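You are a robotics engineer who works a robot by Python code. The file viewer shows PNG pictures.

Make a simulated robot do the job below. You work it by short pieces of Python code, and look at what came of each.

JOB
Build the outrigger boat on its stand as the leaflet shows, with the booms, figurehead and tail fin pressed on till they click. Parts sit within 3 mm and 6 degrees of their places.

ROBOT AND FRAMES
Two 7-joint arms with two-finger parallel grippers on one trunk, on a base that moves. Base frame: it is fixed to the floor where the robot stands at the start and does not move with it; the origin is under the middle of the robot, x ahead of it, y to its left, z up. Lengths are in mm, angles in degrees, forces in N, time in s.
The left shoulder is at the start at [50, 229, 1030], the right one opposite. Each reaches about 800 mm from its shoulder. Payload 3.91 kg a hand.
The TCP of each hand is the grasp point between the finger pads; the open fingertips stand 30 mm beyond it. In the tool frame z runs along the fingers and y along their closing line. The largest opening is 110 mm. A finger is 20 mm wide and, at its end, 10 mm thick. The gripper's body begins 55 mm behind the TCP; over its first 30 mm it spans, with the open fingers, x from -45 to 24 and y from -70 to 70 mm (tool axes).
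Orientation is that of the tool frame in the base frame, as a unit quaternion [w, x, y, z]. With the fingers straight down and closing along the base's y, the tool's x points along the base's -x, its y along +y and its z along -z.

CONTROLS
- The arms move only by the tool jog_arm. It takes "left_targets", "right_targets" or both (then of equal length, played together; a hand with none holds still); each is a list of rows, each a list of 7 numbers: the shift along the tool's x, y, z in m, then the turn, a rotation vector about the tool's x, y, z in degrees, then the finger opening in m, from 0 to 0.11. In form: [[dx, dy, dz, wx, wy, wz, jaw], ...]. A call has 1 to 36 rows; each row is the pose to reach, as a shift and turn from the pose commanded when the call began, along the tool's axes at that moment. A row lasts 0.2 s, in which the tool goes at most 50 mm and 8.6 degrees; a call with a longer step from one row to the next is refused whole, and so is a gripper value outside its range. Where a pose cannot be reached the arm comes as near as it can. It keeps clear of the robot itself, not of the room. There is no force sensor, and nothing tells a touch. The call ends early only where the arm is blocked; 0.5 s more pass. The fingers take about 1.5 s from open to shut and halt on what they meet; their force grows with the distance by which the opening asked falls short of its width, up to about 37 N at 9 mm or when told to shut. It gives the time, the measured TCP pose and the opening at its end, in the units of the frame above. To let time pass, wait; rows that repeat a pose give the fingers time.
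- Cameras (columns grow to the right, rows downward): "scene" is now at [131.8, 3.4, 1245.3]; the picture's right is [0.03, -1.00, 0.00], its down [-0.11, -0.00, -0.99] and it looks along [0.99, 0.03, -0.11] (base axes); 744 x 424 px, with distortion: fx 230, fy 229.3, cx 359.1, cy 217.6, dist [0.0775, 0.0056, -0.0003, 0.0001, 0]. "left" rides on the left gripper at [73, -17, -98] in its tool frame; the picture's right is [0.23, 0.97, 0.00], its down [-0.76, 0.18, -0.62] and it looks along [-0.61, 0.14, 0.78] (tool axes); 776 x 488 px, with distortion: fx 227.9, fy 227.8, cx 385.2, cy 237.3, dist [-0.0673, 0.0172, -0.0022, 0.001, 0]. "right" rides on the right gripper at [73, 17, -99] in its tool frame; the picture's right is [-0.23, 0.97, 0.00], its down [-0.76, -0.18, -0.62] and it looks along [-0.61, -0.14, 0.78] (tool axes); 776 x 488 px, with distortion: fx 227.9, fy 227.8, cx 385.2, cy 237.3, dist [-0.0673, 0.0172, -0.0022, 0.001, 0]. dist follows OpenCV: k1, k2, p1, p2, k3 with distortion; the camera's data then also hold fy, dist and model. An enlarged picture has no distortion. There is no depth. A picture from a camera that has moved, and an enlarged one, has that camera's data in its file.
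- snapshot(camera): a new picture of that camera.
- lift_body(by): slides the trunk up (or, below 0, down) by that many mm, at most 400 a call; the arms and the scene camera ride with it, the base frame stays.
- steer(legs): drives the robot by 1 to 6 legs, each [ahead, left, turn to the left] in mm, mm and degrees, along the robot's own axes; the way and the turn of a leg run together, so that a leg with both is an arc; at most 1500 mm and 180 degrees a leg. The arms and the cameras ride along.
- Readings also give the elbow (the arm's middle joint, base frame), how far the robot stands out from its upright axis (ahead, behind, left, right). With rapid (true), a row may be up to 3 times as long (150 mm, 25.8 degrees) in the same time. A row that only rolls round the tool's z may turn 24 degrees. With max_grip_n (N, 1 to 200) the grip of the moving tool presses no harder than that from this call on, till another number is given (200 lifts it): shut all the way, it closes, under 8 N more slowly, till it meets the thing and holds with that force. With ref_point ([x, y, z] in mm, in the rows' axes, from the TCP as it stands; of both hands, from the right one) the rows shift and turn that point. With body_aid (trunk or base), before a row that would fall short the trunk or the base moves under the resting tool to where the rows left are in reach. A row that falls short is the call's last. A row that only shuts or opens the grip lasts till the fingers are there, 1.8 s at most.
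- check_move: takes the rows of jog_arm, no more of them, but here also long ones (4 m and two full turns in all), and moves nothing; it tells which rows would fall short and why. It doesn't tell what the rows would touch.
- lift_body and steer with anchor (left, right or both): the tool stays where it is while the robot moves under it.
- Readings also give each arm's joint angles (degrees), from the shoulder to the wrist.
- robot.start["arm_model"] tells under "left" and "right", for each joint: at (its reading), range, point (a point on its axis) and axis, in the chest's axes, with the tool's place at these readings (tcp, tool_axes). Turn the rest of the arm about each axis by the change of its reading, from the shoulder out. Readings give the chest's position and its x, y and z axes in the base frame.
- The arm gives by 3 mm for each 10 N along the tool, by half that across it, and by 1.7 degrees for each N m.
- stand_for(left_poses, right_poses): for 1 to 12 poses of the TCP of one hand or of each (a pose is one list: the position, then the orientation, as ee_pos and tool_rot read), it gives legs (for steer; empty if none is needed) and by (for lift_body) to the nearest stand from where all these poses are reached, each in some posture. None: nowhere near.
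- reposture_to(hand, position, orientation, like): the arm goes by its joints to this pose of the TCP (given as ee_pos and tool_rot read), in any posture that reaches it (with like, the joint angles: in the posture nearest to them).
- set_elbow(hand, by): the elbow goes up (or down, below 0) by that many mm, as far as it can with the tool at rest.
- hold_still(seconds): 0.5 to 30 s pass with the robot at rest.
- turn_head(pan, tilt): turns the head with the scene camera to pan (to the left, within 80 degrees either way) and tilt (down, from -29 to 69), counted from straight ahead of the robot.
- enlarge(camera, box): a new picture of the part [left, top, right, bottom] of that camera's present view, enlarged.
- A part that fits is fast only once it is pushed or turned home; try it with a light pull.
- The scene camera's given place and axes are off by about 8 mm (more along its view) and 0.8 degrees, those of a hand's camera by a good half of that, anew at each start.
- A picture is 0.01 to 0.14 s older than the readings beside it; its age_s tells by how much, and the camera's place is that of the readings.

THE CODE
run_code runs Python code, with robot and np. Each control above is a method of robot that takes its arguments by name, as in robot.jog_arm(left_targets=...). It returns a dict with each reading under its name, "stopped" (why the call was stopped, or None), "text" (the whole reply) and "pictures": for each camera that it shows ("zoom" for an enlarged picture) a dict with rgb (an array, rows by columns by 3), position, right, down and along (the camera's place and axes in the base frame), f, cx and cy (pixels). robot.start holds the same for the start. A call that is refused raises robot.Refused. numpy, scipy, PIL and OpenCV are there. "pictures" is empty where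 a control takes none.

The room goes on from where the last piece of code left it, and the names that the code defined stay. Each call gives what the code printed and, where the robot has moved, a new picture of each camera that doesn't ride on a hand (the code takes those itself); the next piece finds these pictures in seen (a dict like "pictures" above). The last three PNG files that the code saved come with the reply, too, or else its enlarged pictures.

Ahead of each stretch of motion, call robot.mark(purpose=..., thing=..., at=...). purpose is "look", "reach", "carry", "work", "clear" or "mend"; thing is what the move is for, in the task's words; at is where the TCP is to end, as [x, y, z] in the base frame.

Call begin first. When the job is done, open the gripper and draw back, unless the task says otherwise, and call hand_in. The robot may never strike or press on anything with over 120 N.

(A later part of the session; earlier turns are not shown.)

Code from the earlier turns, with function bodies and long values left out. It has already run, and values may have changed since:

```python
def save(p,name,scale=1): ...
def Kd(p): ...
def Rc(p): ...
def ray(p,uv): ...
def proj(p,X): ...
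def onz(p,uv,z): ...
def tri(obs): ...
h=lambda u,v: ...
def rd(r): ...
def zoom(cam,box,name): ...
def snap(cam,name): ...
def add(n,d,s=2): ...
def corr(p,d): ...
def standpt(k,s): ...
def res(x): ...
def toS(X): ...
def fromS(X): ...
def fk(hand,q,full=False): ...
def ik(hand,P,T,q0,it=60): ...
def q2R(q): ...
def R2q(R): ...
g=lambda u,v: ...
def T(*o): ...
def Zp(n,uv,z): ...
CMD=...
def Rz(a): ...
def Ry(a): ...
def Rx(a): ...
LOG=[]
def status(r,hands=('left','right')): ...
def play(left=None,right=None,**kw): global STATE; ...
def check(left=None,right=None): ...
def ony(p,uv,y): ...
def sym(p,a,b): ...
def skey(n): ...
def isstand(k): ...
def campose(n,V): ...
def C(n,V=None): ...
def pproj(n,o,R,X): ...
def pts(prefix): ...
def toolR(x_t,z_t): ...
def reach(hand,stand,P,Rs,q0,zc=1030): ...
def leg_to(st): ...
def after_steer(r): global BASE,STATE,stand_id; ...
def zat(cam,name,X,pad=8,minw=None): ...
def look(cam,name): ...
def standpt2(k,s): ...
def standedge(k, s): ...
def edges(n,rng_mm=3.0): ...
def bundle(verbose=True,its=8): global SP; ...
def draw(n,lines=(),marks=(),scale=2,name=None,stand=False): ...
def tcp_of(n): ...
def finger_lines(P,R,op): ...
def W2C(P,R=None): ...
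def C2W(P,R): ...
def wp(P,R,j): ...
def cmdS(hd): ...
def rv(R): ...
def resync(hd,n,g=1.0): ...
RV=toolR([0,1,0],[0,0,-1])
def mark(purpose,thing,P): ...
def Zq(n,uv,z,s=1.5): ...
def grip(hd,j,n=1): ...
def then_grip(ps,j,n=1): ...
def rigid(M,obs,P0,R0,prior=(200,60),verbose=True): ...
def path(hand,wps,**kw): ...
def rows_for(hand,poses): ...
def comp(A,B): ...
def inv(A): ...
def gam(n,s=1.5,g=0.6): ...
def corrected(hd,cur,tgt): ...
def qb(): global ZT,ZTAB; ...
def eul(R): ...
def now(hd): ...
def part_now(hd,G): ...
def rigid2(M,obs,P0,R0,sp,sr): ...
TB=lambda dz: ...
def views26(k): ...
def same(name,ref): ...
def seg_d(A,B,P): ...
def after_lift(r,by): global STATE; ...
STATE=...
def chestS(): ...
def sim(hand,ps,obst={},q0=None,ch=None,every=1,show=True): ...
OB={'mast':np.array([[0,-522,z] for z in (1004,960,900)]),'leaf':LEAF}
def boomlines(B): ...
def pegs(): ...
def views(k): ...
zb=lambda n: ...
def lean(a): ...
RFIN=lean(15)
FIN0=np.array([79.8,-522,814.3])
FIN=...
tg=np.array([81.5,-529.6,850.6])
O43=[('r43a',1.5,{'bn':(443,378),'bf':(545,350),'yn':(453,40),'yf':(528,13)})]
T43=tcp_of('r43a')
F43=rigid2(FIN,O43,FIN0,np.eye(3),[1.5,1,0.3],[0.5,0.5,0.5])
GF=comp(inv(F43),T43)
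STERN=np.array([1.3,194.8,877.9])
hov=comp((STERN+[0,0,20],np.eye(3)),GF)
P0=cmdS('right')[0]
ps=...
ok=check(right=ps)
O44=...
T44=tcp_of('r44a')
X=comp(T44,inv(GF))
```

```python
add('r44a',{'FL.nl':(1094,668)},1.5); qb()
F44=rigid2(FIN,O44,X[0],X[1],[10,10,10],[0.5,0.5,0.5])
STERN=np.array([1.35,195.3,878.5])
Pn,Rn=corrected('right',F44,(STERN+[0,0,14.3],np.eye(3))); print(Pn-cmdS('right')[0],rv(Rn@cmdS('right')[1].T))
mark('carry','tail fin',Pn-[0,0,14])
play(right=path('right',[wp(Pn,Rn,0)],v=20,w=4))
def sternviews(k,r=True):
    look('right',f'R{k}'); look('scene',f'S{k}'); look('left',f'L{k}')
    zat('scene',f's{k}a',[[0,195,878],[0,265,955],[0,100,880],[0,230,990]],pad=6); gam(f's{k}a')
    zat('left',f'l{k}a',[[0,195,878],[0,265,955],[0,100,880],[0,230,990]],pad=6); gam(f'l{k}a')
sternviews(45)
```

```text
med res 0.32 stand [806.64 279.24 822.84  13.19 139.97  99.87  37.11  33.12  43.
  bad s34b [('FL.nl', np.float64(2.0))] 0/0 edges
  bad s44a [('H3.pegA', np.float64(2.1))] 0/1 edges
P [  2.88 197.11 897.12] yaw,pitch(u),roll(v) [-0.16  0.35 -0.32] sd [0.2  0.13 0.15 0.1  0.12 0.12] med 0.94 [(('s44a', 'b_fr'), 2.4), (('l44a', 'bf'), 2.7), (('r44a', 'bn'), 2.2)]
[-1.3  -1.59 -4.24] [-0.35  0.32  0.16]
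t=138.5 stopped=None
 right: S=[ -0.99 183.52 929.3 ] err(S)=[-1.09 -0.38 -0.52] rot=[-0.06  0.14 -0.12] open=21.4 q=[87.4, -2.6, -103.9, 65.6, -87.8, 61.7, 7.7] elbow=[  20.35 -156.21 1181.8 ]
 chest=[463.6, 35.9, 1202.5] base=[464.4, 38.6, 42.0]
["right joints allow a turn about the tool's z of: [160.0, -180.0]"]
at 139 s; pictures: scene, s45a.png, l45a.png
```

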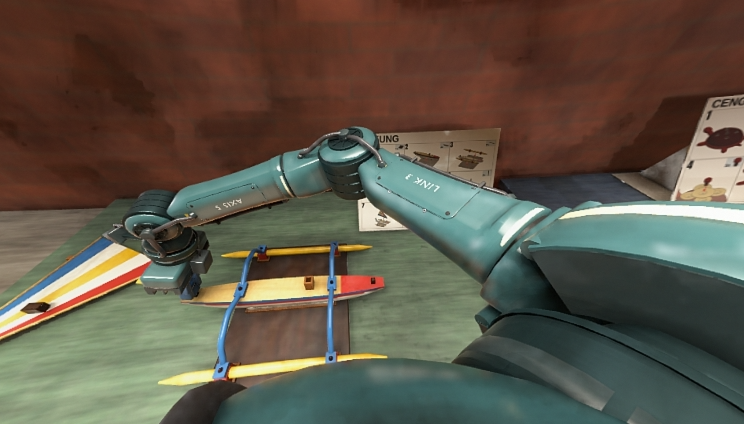

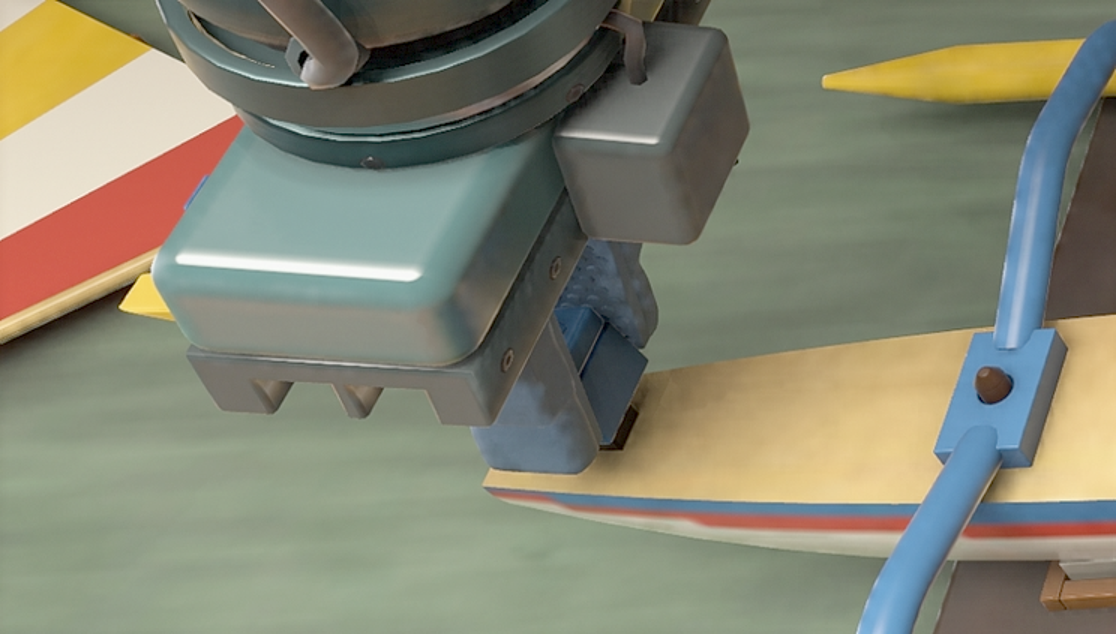

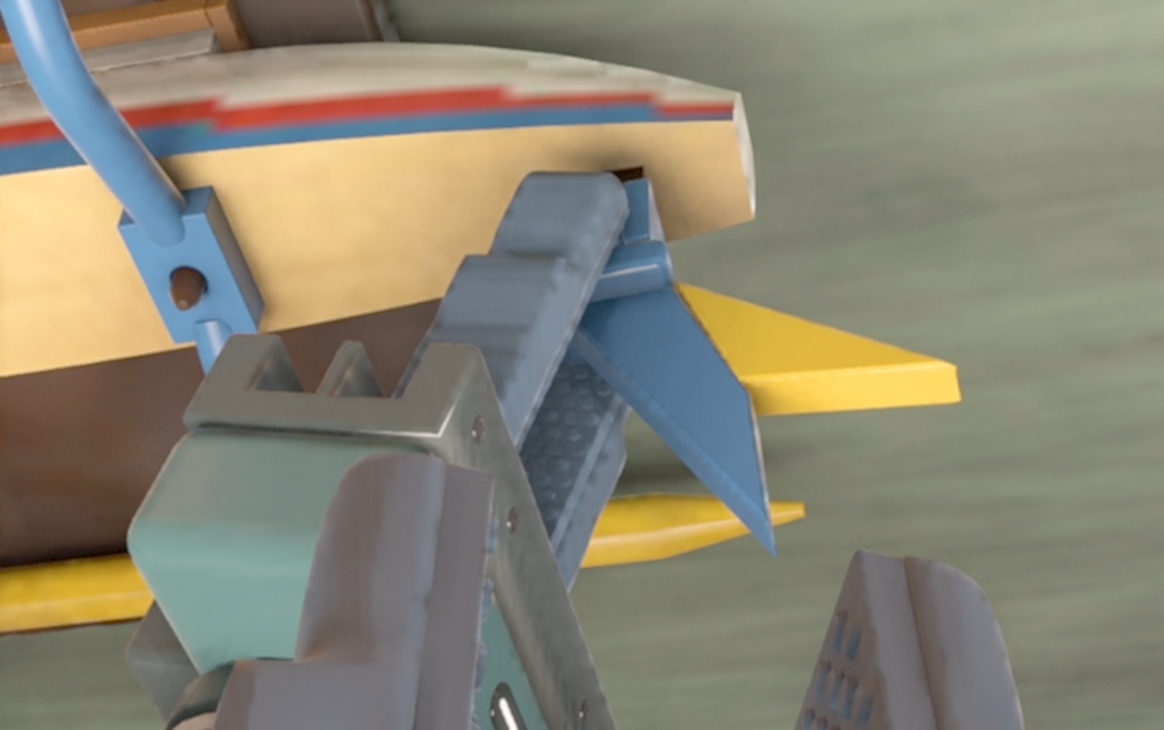

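```python
add('s45a',{'H3.pb_nr':(622,448),'H3.stern_s':(483,486),'H3.pegA':(987,378),'C.nl':(1040,598),'FF3.tipL':(822,82)},1.5); qb()
O45=[('s45a',1.5,{'b_fr':(649,360),'b_nr':(610,443),'yn':(118,308)}),('l44a',1.5,{'b_nl':(649,178),'yn':(955,364),'yf':(960,401),'bf':(775,556)})]
F45=rigid2(FIN,O45,STERN+[0,0,14],np.eye(3),[10,10,10],[0.3,0.3,0.3])
F44b=rigid2(FIN,O44[:2],STERN+[0,0,18],np.eye(3),[10,10,10],[0.3,0.3,0.3])
print(comp(tcp_of('R45'),inv(GF))[0]); pts('H3.pb')
def boxl(B,w=10.5,z=0): return [np.array([[-w,-w,z],[w,-w,z],[w,w,z],[-w,w,z],[-w,-w,z]])@B[1].T+B[0]]
draw('s45a',lines=boxl(F45)+boxl((STERN,np.eye(3)),4.85),scale=2)
```

```text
med res 0.32 stand [806.64 279.26 822.84  13.19 139.97  99.87  37.11  33.12  43.
  bad l44a [('H3.pegA', np.float64(3.1))] 0/0 edges
P [ -0.07 193.55 893.11] yaw,pitch(u),roll(v) [-0.06 -0.13  0.2 ] sd [0.22 0.16 0.25 0.16 0.21 0.21] med 0.86 [(('l44a', 'b_nl'), 2.0)]
P [  2.74 197.04 897.12] yaw,pitch(u),roll(v) [-0.19 -0.03  0.  ] sd [0.21 0.16 0.26 0.15 0.2  0.21] med 0.86 [(('s44a', 'b_fr'), 2.4)]
[  0.01 194.2  894.2 ]
H3.pb_nl [ -3.4  200.25 878.26]
H3.pb_nr [ -3.41 190.54 878.38]
at 139 s; pictures: s45a_o.png
```

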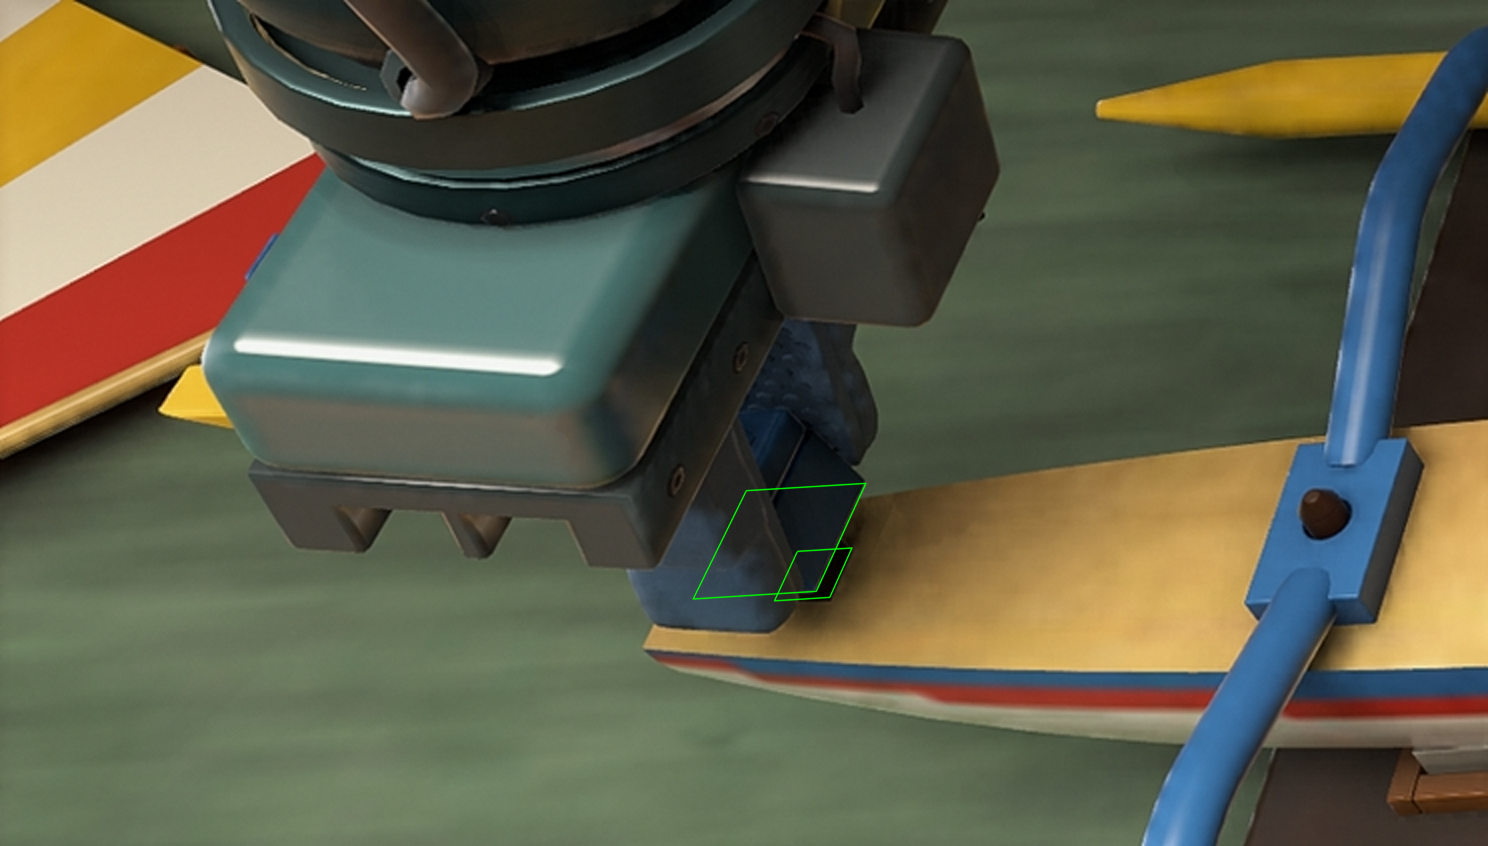

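```python
Pc,Rn=cmdS('right'); Pn=Pc+[1.25,1.6,-0.7]
mark('carry','tail fin',Pn-[0,0,13])
play(right=path('right',[wp(Pn,Rn,0)],v=20))
sternviews(46)
```

```text
t=139.1 stopped=None
 right: S=[  0.69 184.97 929.2 ] err(S)=[-0.67 -0.53  0.08] rot=[-0.06  0.14 -0.12] open=21.4 q=[87.3, -2.8, -103.8, 65.0, -87.7, 61.8, 7.3] elbow=[  14.42 -155.66 1182.  ]
 chest=[463.6, 35.9, 1202.5] base=[464.4, 38.6, 42.0]
["right joints allow a turn about the tool's z of: [160.0, -170.0]"]
at 139 s; pictures: scene, s46a.png, l46a.png
```

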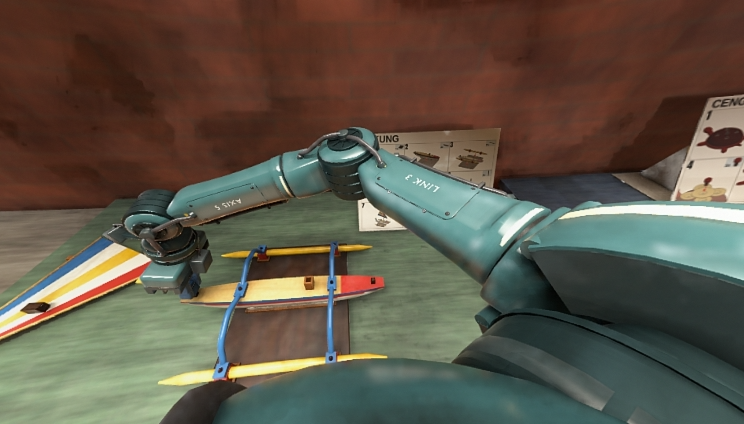

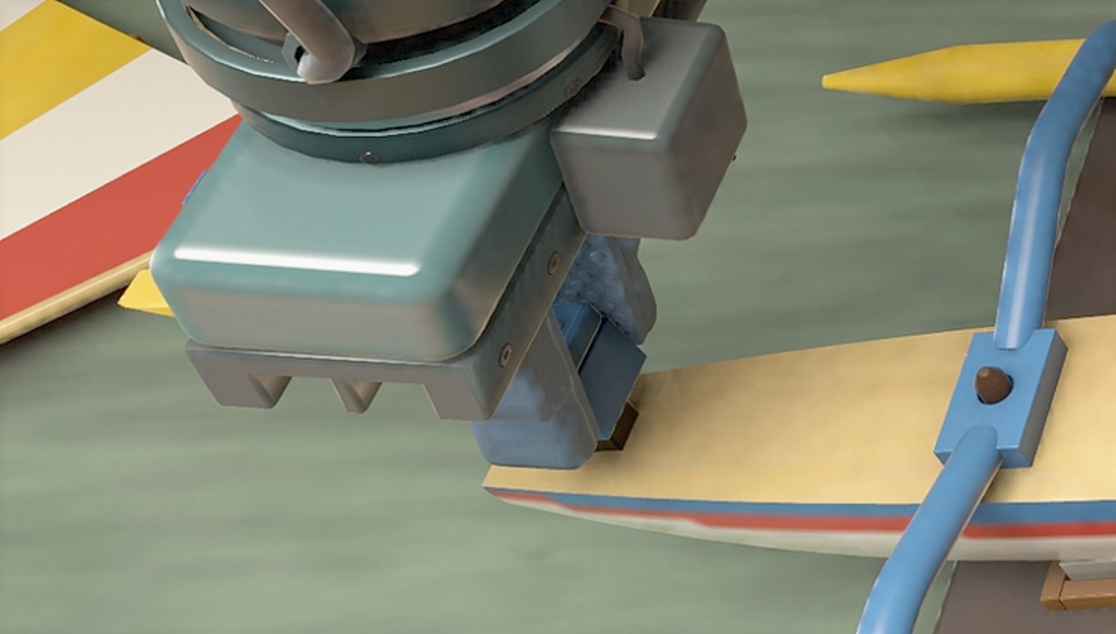

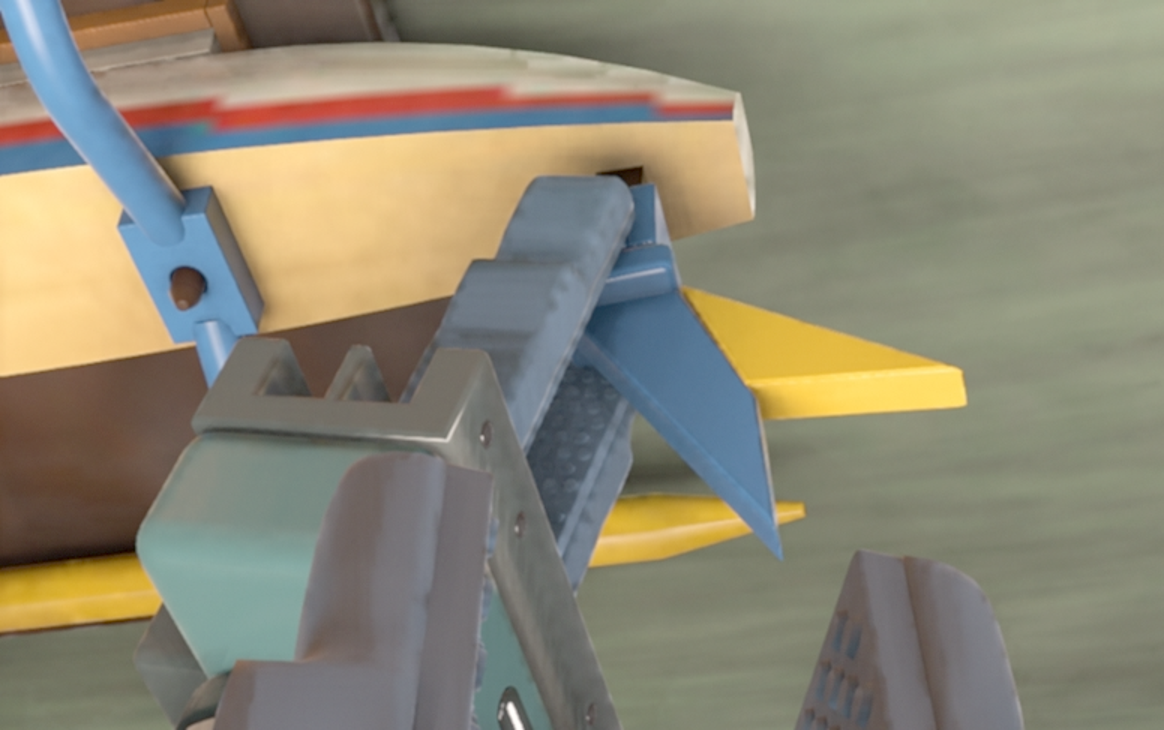

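```python
Pc,Rn=cmdS('right'); Pn=Pc+[0,0.3,-7]
play(right=path('right',[wp(Pn,Rn,0)],v=18))
sternviews(47)
```

```text
t=140.0 stopped=None
 right: S=[  0.91 185.94 923.1 ] err(S)=[-0.44  0.15  0.98] rot=[ 0.12 -0.   -0.15] open=21.4 q=[86.7, -3.1, -104.1, 64.3, -88.0, 61.3, 7.0] elbow=[  17.73 -155.1  1178.4 ]
 chest=[463.6, 35.9, 1202.5] base=[464.4, 38.6, 42.0]
["right joints allow a turn about the tool's z of: [170.0, -170.0]"]
at 140 s; pictures: scene, s47a.png, l47a.png
```

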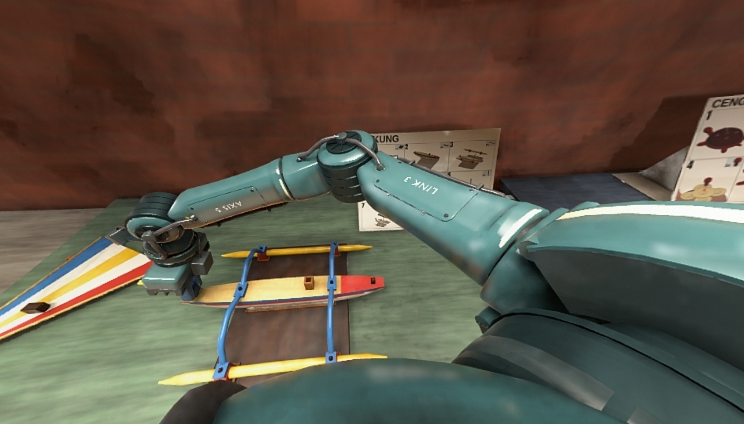

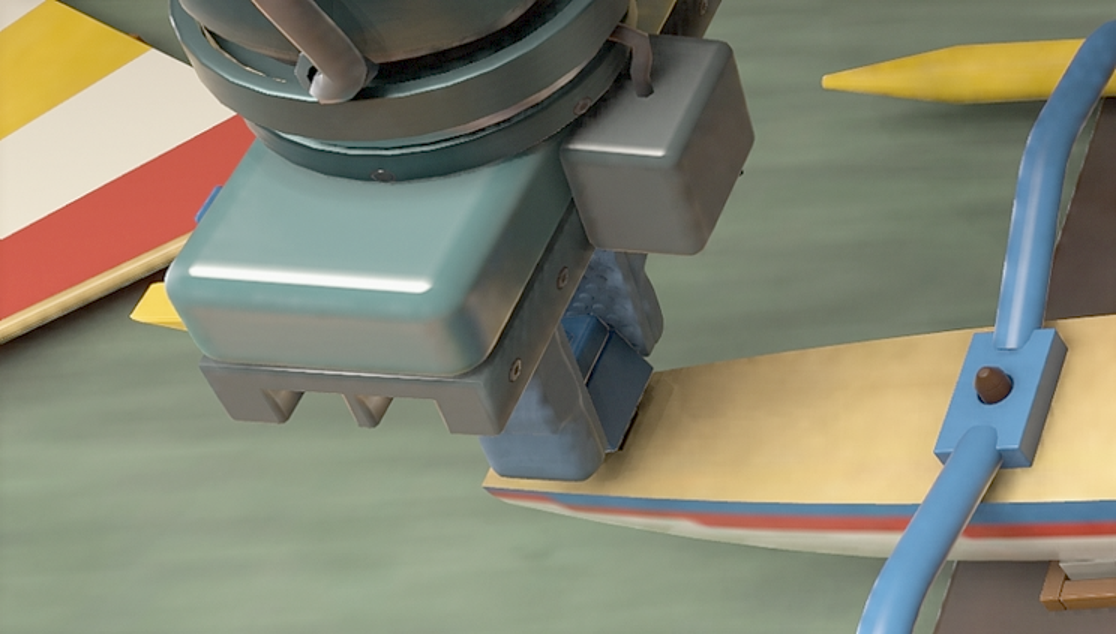

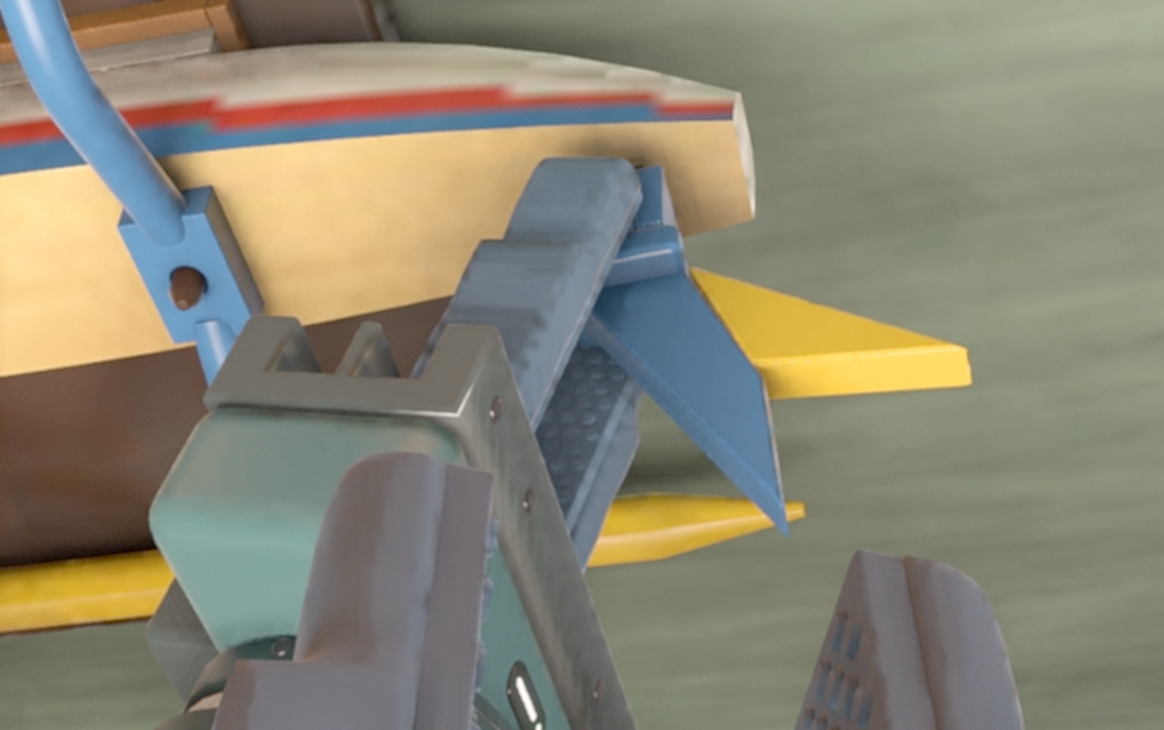

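```python
Pc,Rn=cmdS('right'); Pn=Pc+[0,0,-8.0]
play(right=path('right',[wp(Pn,Rn,0)],v=18))
sternviews(48)
```

```text
t=141.2 stopped=None
 right: S=[  1.45 186.02 914.5 ] err(S)=[0.09 0.23 0.38] rot=[-0.13  0.05 -0.13] open=21.4 q=[85.8, -3.6, -104.4, 63.3, -88.3, 60.8, 6.6] elbow=[  13.06 -154.41 1175.3 ]
 chest=[463.6, 35.5, 1202.5] base=[464.4, 38.5, 42.0]
["right joints allow a turn about the tool's z of: [170.0, -170.0]"]
at 141 s; pictures: scene, s48a.png, l48a.png
```

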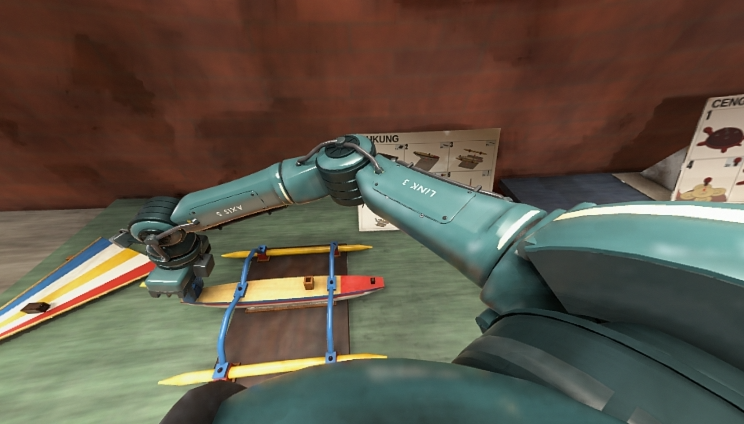

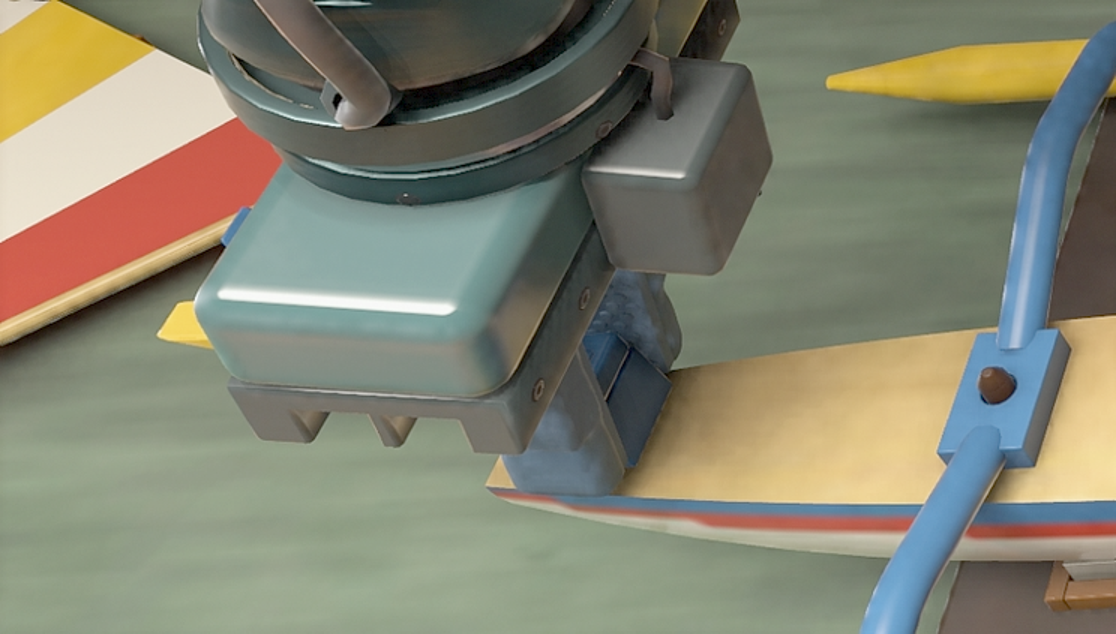

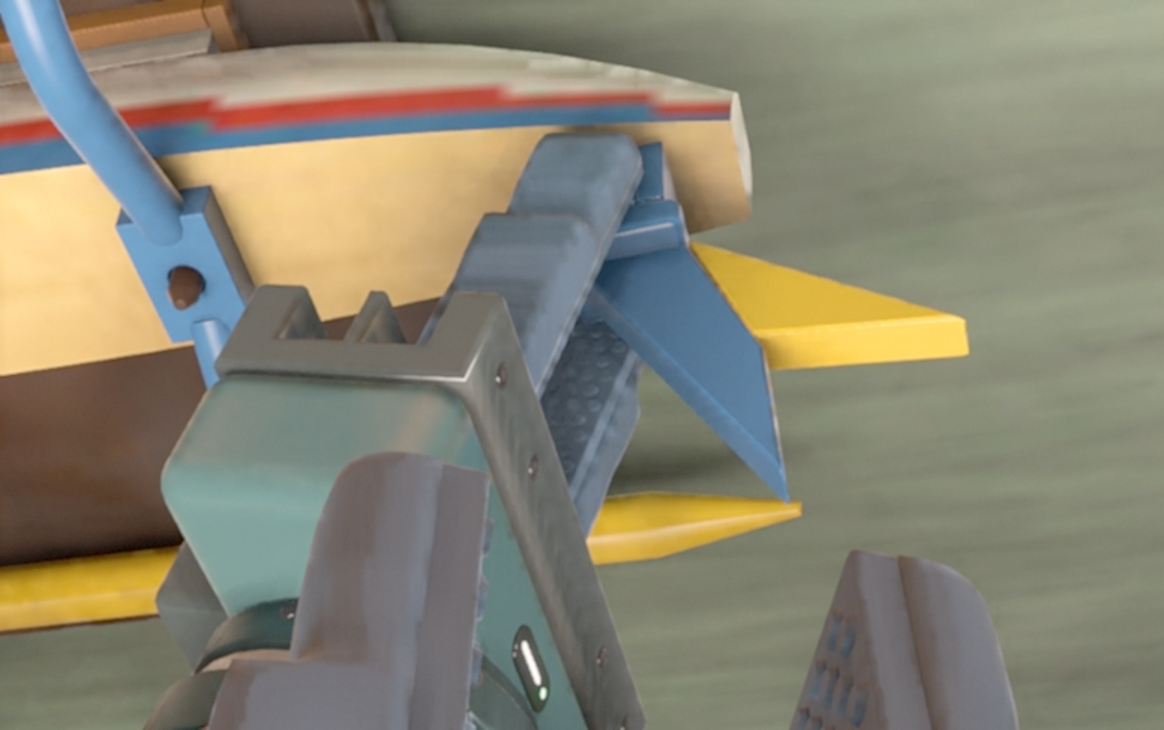

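```python
add('r42b',{'Fh.b_fl':(765,82),'Fh.t_fl':(657,136),'Fh.t_nl':(503,167),'Fh.lo_n':(864,677),'Ho.s_nl':(1100,35)},2)
add('l42b',{'Fh.b_fl':(1151,411),'Fh.t_fl':(1058,490),'Fh.t_nl':(872,366),'Fh.lo_n':(557,468),'Ho.s_nl':(1499,822)},2)
add('r43a',{'Fh.b_fl':(91,622)},1.5)
add('l42a',{'Ho.s_fl':(635,205),'Ho.sb_fl':(665,175),'Fi.bn':(718,377),'Fi.bf':(736,390),'Fi.yf':(821,336),'Fi.b_nl':(775,252)},1.5)
add('s42a',{'Fi.bf':(510,360),'Fi.yf':(288,475),'Fi.yn':(303,510),'Fi.b_nl':(497,683)},2)
qb(); pts('Fh.'); pts('Ho.')
def onu(n,uv,u,s=2):
    p=C(n); a=toS(p['position']); b=Zq(n,uv,700,s); return a+(b-a)*(u-a[0])/(b[0]-a[0])
print('b_nl',Zq('l42b',(978,286),814.5,2),'t_nr',Zq('l42b',(772,385),832,2))
print('eye far',onu('r42b',(690,296),-68.5),'eye aft edge',onu('r42b',(672,250),-68.5),'eye near',onu('l42b',(722,417),-91.5))
print('beak',onu('l42b',(354,588),-87),onu('l42b',(450,646),-73))
print('mast top',T(('s42a',(1199,355)),('l30h',(456,829))))
```

```text
med res 0.32 stand [806.63 279.26 822.85  13.19 139.97  99.87  37.11  33.12  43.
Fh.b_fl [ -69.39 -510.77  815.47]
Fh.lo_n [ -85.06 -587.65  831.24]
Fh.t_fl [ -69.36 -511.59  833.11]
Fh.t_nl [ -90.59 -511.5   832.97]
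Ho.s_fl [   9.78 -511.13  837.59]
Ho.s_nl [ -10.01 -511.11  837.64]
Ho.sb_fl [  10.18 -511.19  815.11]
b_nl [ -90.17 -511.77  814.5 ] t_nr [ -90.39 -532.97  832.  ]
eye far [ -68.5  -528.94  841.09] eye aft edge [ -68.5  -523.56  840.12] eye near [ -91.5  -530.53  841.01]
beak [ -87.   -592.02  858.83] [ -73.   -608.67  851.37]
Traceback (most recent call last):
  File "code119", line 12, in <module>
    print('mast top',T(('s42a',(1199,355)),('l30h',(456,829))))
                     ~^^^^^^^^^^^^^^^^^^^^^^^^^^^^^^^^^^^^^^^^
  File "code10", line 8, in T
    X,e=tri([(C(n),g(*uv)) for n,uv in o]); return toS(X),e
                   ~^^^^^
  File "code79", line 4, in after_lift
    STATE=rd(r); print(status(r))
  File "code5", line 5, in rd
    return {k:v for k,v in r.items() if k not in('pictures','text','arm_model')}
                           ^^^^^^^
AttributeError: 'int' object has no attribute 'items'
at 141 s; pictures: none, as the robot has not moved
```

```python
g=lambda x,y: np.array([x/2-0.5,y/2-0.5])
for hd in CMD: print(hd,CMD[hd][0],LOG[-1][1][hd][0]); CMD[hd]=[np.array(LOG[-1][1][hd][0]).copy(),LOG[-1][1][hd][1].copy(),LOG[-1][1][hd][2]]
for hd in CMD: print(hd,CMD[hd][0],STATE[hd+'_ee_pos'],CMD[hd][2])
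print('mast top',T(('s42a',(1199,355)),('l30h',(456,829))))
print('beak',T(('l42b',(354,588)),('l30h',(322,335))))
```

```text
left [ 586.83  489.82 1535.22] [ 586.83  489.82 1180.22]
right [ 765.56  460.46 1269.12] [765.56 460.46 914.12]
left [ 586.83  489.82 1180.22] [587.4, 489.4, 1179.9] 0.024
right [765.56 460.46 914.12] [765.6, 460.7, 914.5] 0.0
mast top (array([   0.5 , -522.13, 1000.58]), [0.9, 0.9])
beak (array([-157.35, -259.75, 1010.51]), [0.0, 0.0])
at 141 s; pictures: none, as the robot has not moved
```

```python
Pc,Rn=cmdS('right'); PH=np.array([-80,-519.5,849.5])
def handpts(P,R,op=32):
    L=[[x,y,z] for x in(-24,24) for y in(-57,57) for z in(-55,-90)]+[[-45,y,z] for y in(-20,20) for z in(-55,-95)]+[[x,y,z] for x in(48,98) for y in(-8,42) for z in(-73,-123)]+[[x,y*(op/2+10),30] for x in(-10,10) for y in(-1,1)]+[[0,y,z] for y in(-57,57) for z in(-55,-90)]
    return np.array(L,float)@R.T+P
def mastclear(ps,M=(0,-522),top=1003):
    d=[]
    for P,R,j in ps:
        H=handpts(*C2W(P,R)); d.append(np.sqrt((H[:,0]-M[0])**2+(H[:,1]-M[1])**2+np.clip(H[:,2]-top,0,None)**2).min()-7.5)
    return np.round(d)
routes={'low':[wp([1,168,972],Rn,32),wp([15,-140,975],lean(15),32),wp([-10,-330,940],lean(15),32),wp([-92,-455,915],lean(15),32),wp(PH+[-2,0,50],RV,32),wp(PH+[0,0,42],RV,32)],
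 'high':[wp([1,168,975],Rn,32),wp([35,-330,1065],lean(10),32),wp([-85,-500,1070],lean(5),32),wp(PH+[-8,0,150],RV,32),wp(PH+[0,0,42],RV,32)]}
for k,w_ in routes.items():
    ps=path('right',w_,v=210,blend=30); print(k); check(right=ps); o=sim('right',ps,OB); print('q4',[int(a[0][3]) for a in o]); print('q2',[int(a[0][1]) for a in o]); print(mastclear(ps))
```

```text
low
22 rows: every row is in reach
end q [  87.  140. -119.  135. -111.   67.  -62.] elbow [-330. -631. 1207.] wrist [ -80. -519. 1082.] maxerr 0.1 0.0 {'mast': (80, 'wrist', 21), 'leaf': (297, 'wrist', 10)}
q4 [65, 70, 78, 88, 97, 105, 113, 119, 125, 129, 134, 137, 140, 141, 141, 142, 143, 142, 139, 137, 135, 135]
q2 [-2, 0, 5, 12, 19, 27, 34, 42, 50, 58, 67, 77, 87, 98, 108, 119, 129, 138, 142, 142, 140, 140]
[630. 621. 596. 557. 517. 477. 437. 397. 357. 317. 277. 237. 198. 158. 118.  84.  59.  41.  28.  21.  18.  16.]
high
25 rows: right hand would fall short: row 21, 22, 23, 24 (row 21: joint 2, 4, 6 at its end (1 is at the shoulder); short by 18.0 mm and 1.0 degrees; another posture of the arm reaches the last pose; with body_aid the robot looks for a place from which the rows are in reach)
end q [  84.  139. -118.  135. -111.   65.  -61.] elbow [-325. -632. 1215.] wrist [ -80. -519. 1082.] maxerr 4.0 1.1 {'mast': (80, 'wrist', 24), 'leaf': (320, 'wrist', 9)}
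q4 [65, 70, 78, 88, 97, 105, 112, 118, 123, 128, 131, 133, 134, 134, 135, 138, 140, 141, 141, 141, 141, 141, 138, 136, 135]
q2 [-2, 0, 5, 12, 20, 27, 34, 42, 50, 59, 67, 76, 85, 94, 102, 111, 120, 129, 137, 144, 147, 147, 143, 140, 139]
[630. 622. 598. 559. 520. 481. 442. 405. 367. 328. 291. 254. 220. 188. 160. 139. 104.  75.  60.  56.  54.  32.  19.  16.  16.]
at 141 s; pictures: scene
```

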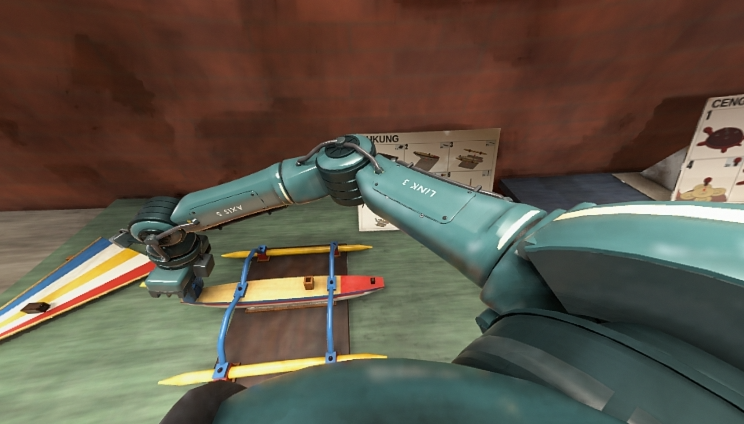

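```python
w_=[wp([1,168,972],Rn,32),wp([15,-140,975],lean(18),32),wp([0,-320,920],lean(22),32),wp([-90,-445,905],lean(18),32),wp(PH+[-3,0,50],RV,32),wp(PH+[0,0,42],RV,32)]
ps=path('right',w_,v=200,blend=30); ok=check(right=ps); o=sim('right',ps,OB); print('q4',[int(a[0][3]) for a in o]); print(mastclear(ps))
if ok:
    mark('clear','tail fin',Pc)
    play(right=grip('right',32,1))
    ps=path('right',w_,v=200,blend=30)
    mark('reach','figurehead',PH)
    play(right=ps)
    look('right','R49'); look('left','L49'); look('scene','S49')
    zat('right','r49a',[[-80,-522,814],[-80,-500,860],[-80,-590,860],[0,-511,830]],pad=15); gam('r49a')
    zat('left','l49a',[[0,-522,814],[0,-522,1004],[-80,-560,1080],[-120,-522,814]],pad=5); gam('l49a')
    zat('scene','s49a',[[0,195,878],[0,265,955],[0,100,880],[0,230,990]],pad=6); gam('s49a')
```

```text
23 rows: every row is in reach
end q [  80.  138. -117.  135. -110.   62.  -60.] elbow [-315. -634. 1230.] wrist [ -80. -519. 1082.] maxerr 0.1 0.0 {'mast': (80, 'wrist', 22), 'leaf': (282, 'wrist', 14)}
q4 [65, 69, 77, 88, 97, 105, 112, 118, 124, 129, 133, 136, 137, 138, 137, 137, 139, 140, 139, 138, 137, 135, 135]
[631. 622. 599. 561. 521. 482. 443. 404. 365. 326. 286. 247. 208. 170. 133.  98.  70.  53.  37.  26.  21.  18.  16.]
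t=141.8 stopped=None
 right: S=[  1.47 188.69 916.2 ] err(S)=[0.1  2.9  2.08] rot=[-0.13  0.03  0.03] open=32.4 q=[85.8, -3.8, -104.4, 63.0, -88.3, 60.8, 6.5] elbow=[  12.   -152.83 1174.6 ]
 chest=[463.6, 35.9, 1202.5] base=[464.4, 38.6, 42.0]
["right joints allow a turn about the tool's z of: [170.0, -170.0]"]
t=147.0 stopped=None
 right: S=[ -78.31 -520.52  892.2 ] err(S)=[ 2.2  -0.47  0.7 ] rot=[-0.12 -0.34  0.18] open=32.4 q=[71.6, 134.9, -113.2, 135.2, -108.2, 55.4, -58.0] elbow=[-294.28 -634.75 1257.3 ]
 chest=[464.0, 35.6, 1199.6] base=[464.4, 38.6, 42.0]
["right joints allow a turn about the tool's z of: [240.0, -120.0]"]
at 147 s; pictures: scene, r49a.png, l49a.png, s49a.png
```

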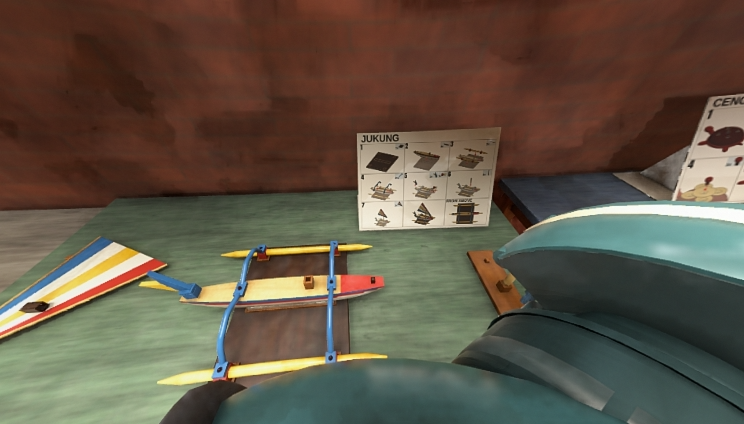

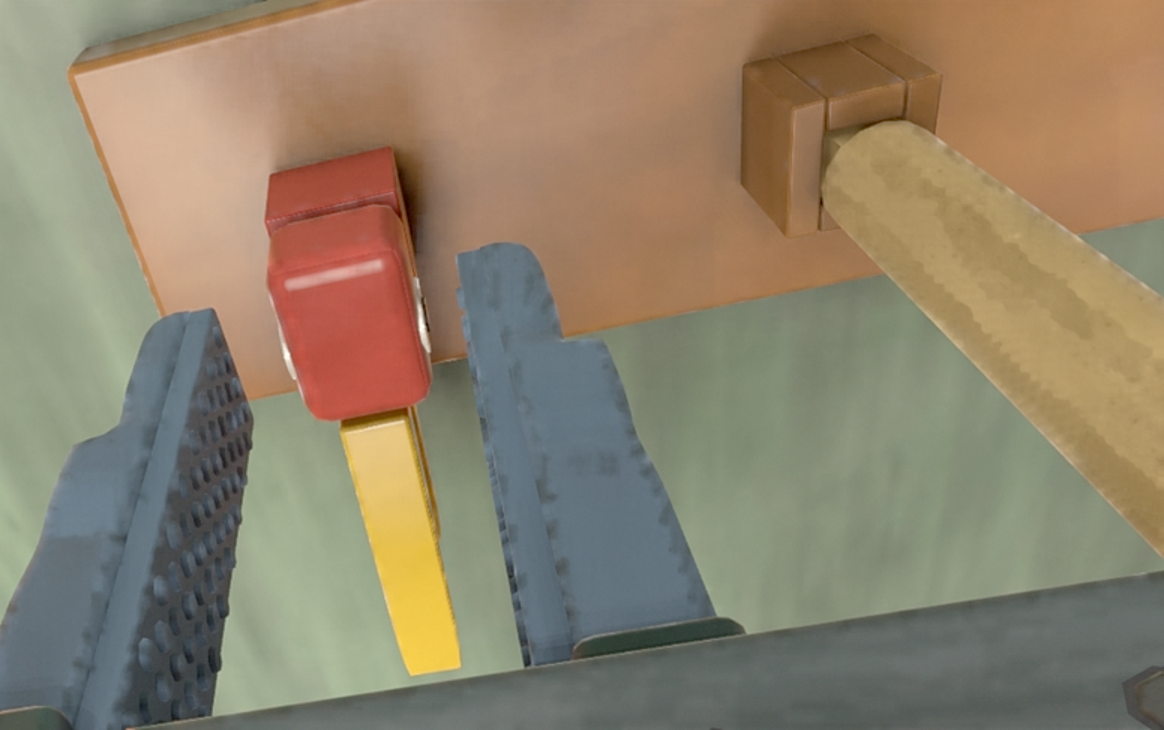

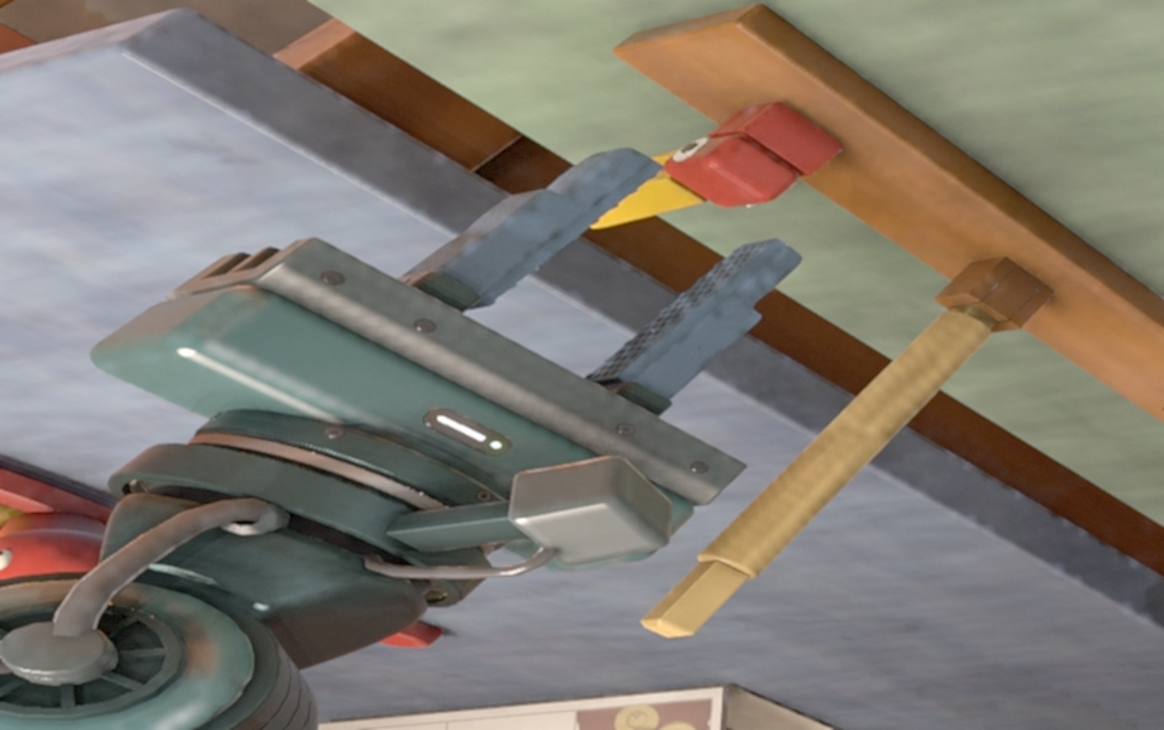

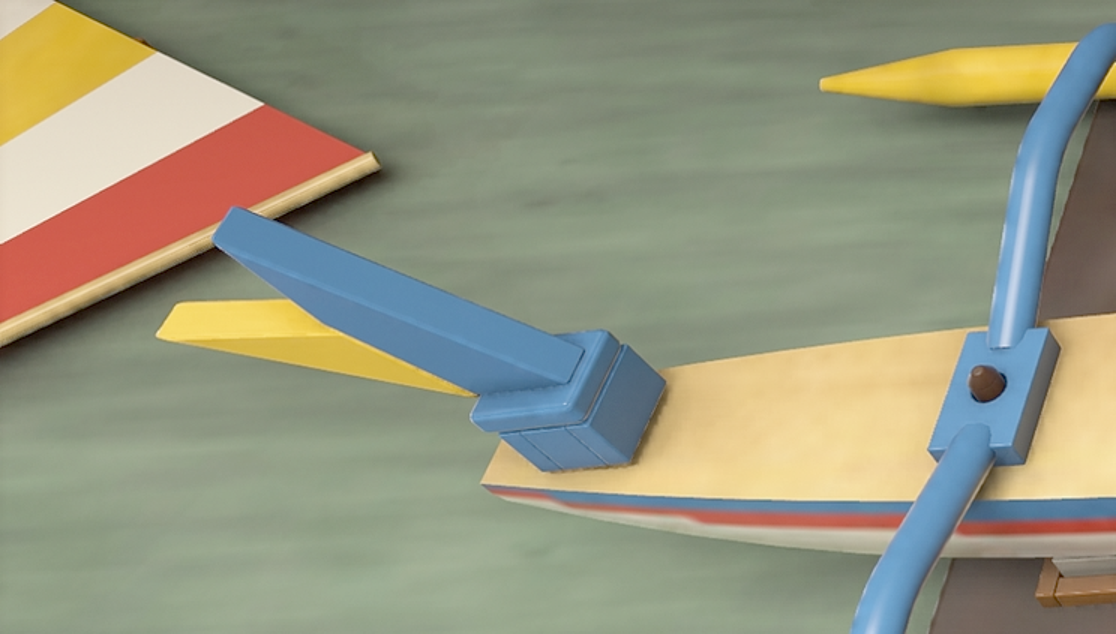

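```python
add('r49a',{'Fh.b_fl':(391,146),'Fh.t_fl':(397,191),'Fh.t_nl':(264,222),'Fh.b_nl':(270,174),'Fh.up_n':(411,675),'Fh.up_f':(461,667),'Ho.s_nl':(792,107),'Ho.s_fl':(942,74),'Ho.sb_fl':(872,34),'Ho.s_nr':(785,237)},1.5)
add('l42b',{'Fh.b_nl':(978,286),'Fh.up_n':(354,588),'Fh.up_f':(450,646),'Ho.s_nr':(1399,838)},2)
add('l49a',{'Fh.b_fl':(843,148),'Fh.b_nl':(779,101),'Ho.sb_fl':(1053,293),'Ho.s_fl':(1019,328),'Ho.s_nr':(935,298)},1.5)
qb(); pts('Fh.'); pts('Ho.')
T49=tcp_of('r49a'); print(T49[0],cmdS('right')[0],rv(T49[1]@RV.T))
print('rail corners',Zq('l49a',(747,467),T49[0][2]+55),Zq('l49a',(314,237),T49[0][2]+55))
print('mast',Zq('l49a',(668,626),1000.6),Zq('l49a',(724,566),974))
```

```text
med res 0.32 stand [806.62 279.23 822.87  13.19 139.97  99.86  37.11  33.12  43.
Fh.b_fl [ -69.25 -510.96  815.53]
Fh.b_nl [ -90.58 -510.65  815.34]
Fh.lo_n [ -84.96 -587.96  831.23]
Fh.t_fl [ -69.13 -511.89  833.17]
Fh.t_nl [ -90.66 -511.88  832.92]
Fh.up_f [ -75.   -599.32  855.74]
Fh.up_n [ -85.17 -600.11  855.21]
Ho.s_fl [  10.22 -511.24  838.06]
Ho.s_nl [ -10.02 -511.35  837.47]
Ho.s_nr [ -10.09 -531.97  837.19]
Ho.sb_fl [  10.09 -511.41  814.86]
[ -78.89 -519.85  891.31] [ -79.96 -519.5   891.5 ] [-0.25 -0.13  0.09]
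rail corners [ -22.97 -501.53  946.31] [-134.19 -499.93  946.31]
mast [   0.45 -523.74 1000.6 ] [  -0.75 -522.09  974.  ]
at 147 s; pictures: none, as the robot has not moved
```

```python
FH0=np.array([-79.9,-521.7,815.2])
HEAD={'b_fl':(10.6,10.6,0),'b_nl':(-10.6,10.6,0),'b_fr':(10.6,-10.6,0),'b_nr':(-10.6,-10.6,0),'t_fl':(10.7,10,17.8),'t_nl':(-10.7,10,17.8),'t_nr':(-10.7,-10.6,17.8),'up_n':(-5.2,-78.3,40.1),'up_f':(5,-78,40.3),'lo_n':(-5,-66.3,16)}
tg=np.array([-80.6,-519.0,850.0])
mark('reach','figurehead',tg)
play(right=then_grip(path('right',[wp(tg,RV,32)],v=90),0,1))
look('right','R50'); look('left','L50')
zat('right','r50a',[[-80,-522,814],[-80,-500,860],[-80,-570,860],[0,-511,830]],pad=15); gam('r50a')
zat('left','l50a',[[0,-522,814],[-80,-560,950],[-120,-522,814]],pad=5); gam('l50a')
```

```text
t=148.8 stopped=None
 right: S=[ -80.56 -519.35  847.9 ] err(S)=[ 0.54  0.19 -2.1 ] rot=[-0.05 -0.25  0.19] open=21.9 q=[74.4, 129.2, -123.0, 131.2, -115.8, 50.2, -52.9] elbow=[-271.77 -639.69 1240.3 ]
 chest=[463.6, 35.4, 1198.3] base=[464.4, 38.6, 42.0]
["right joints allow a turn about the tool's z of: [240.0, -190.0]"]
at 149 s; pictures: scene, r50a.png, l50a.png
```

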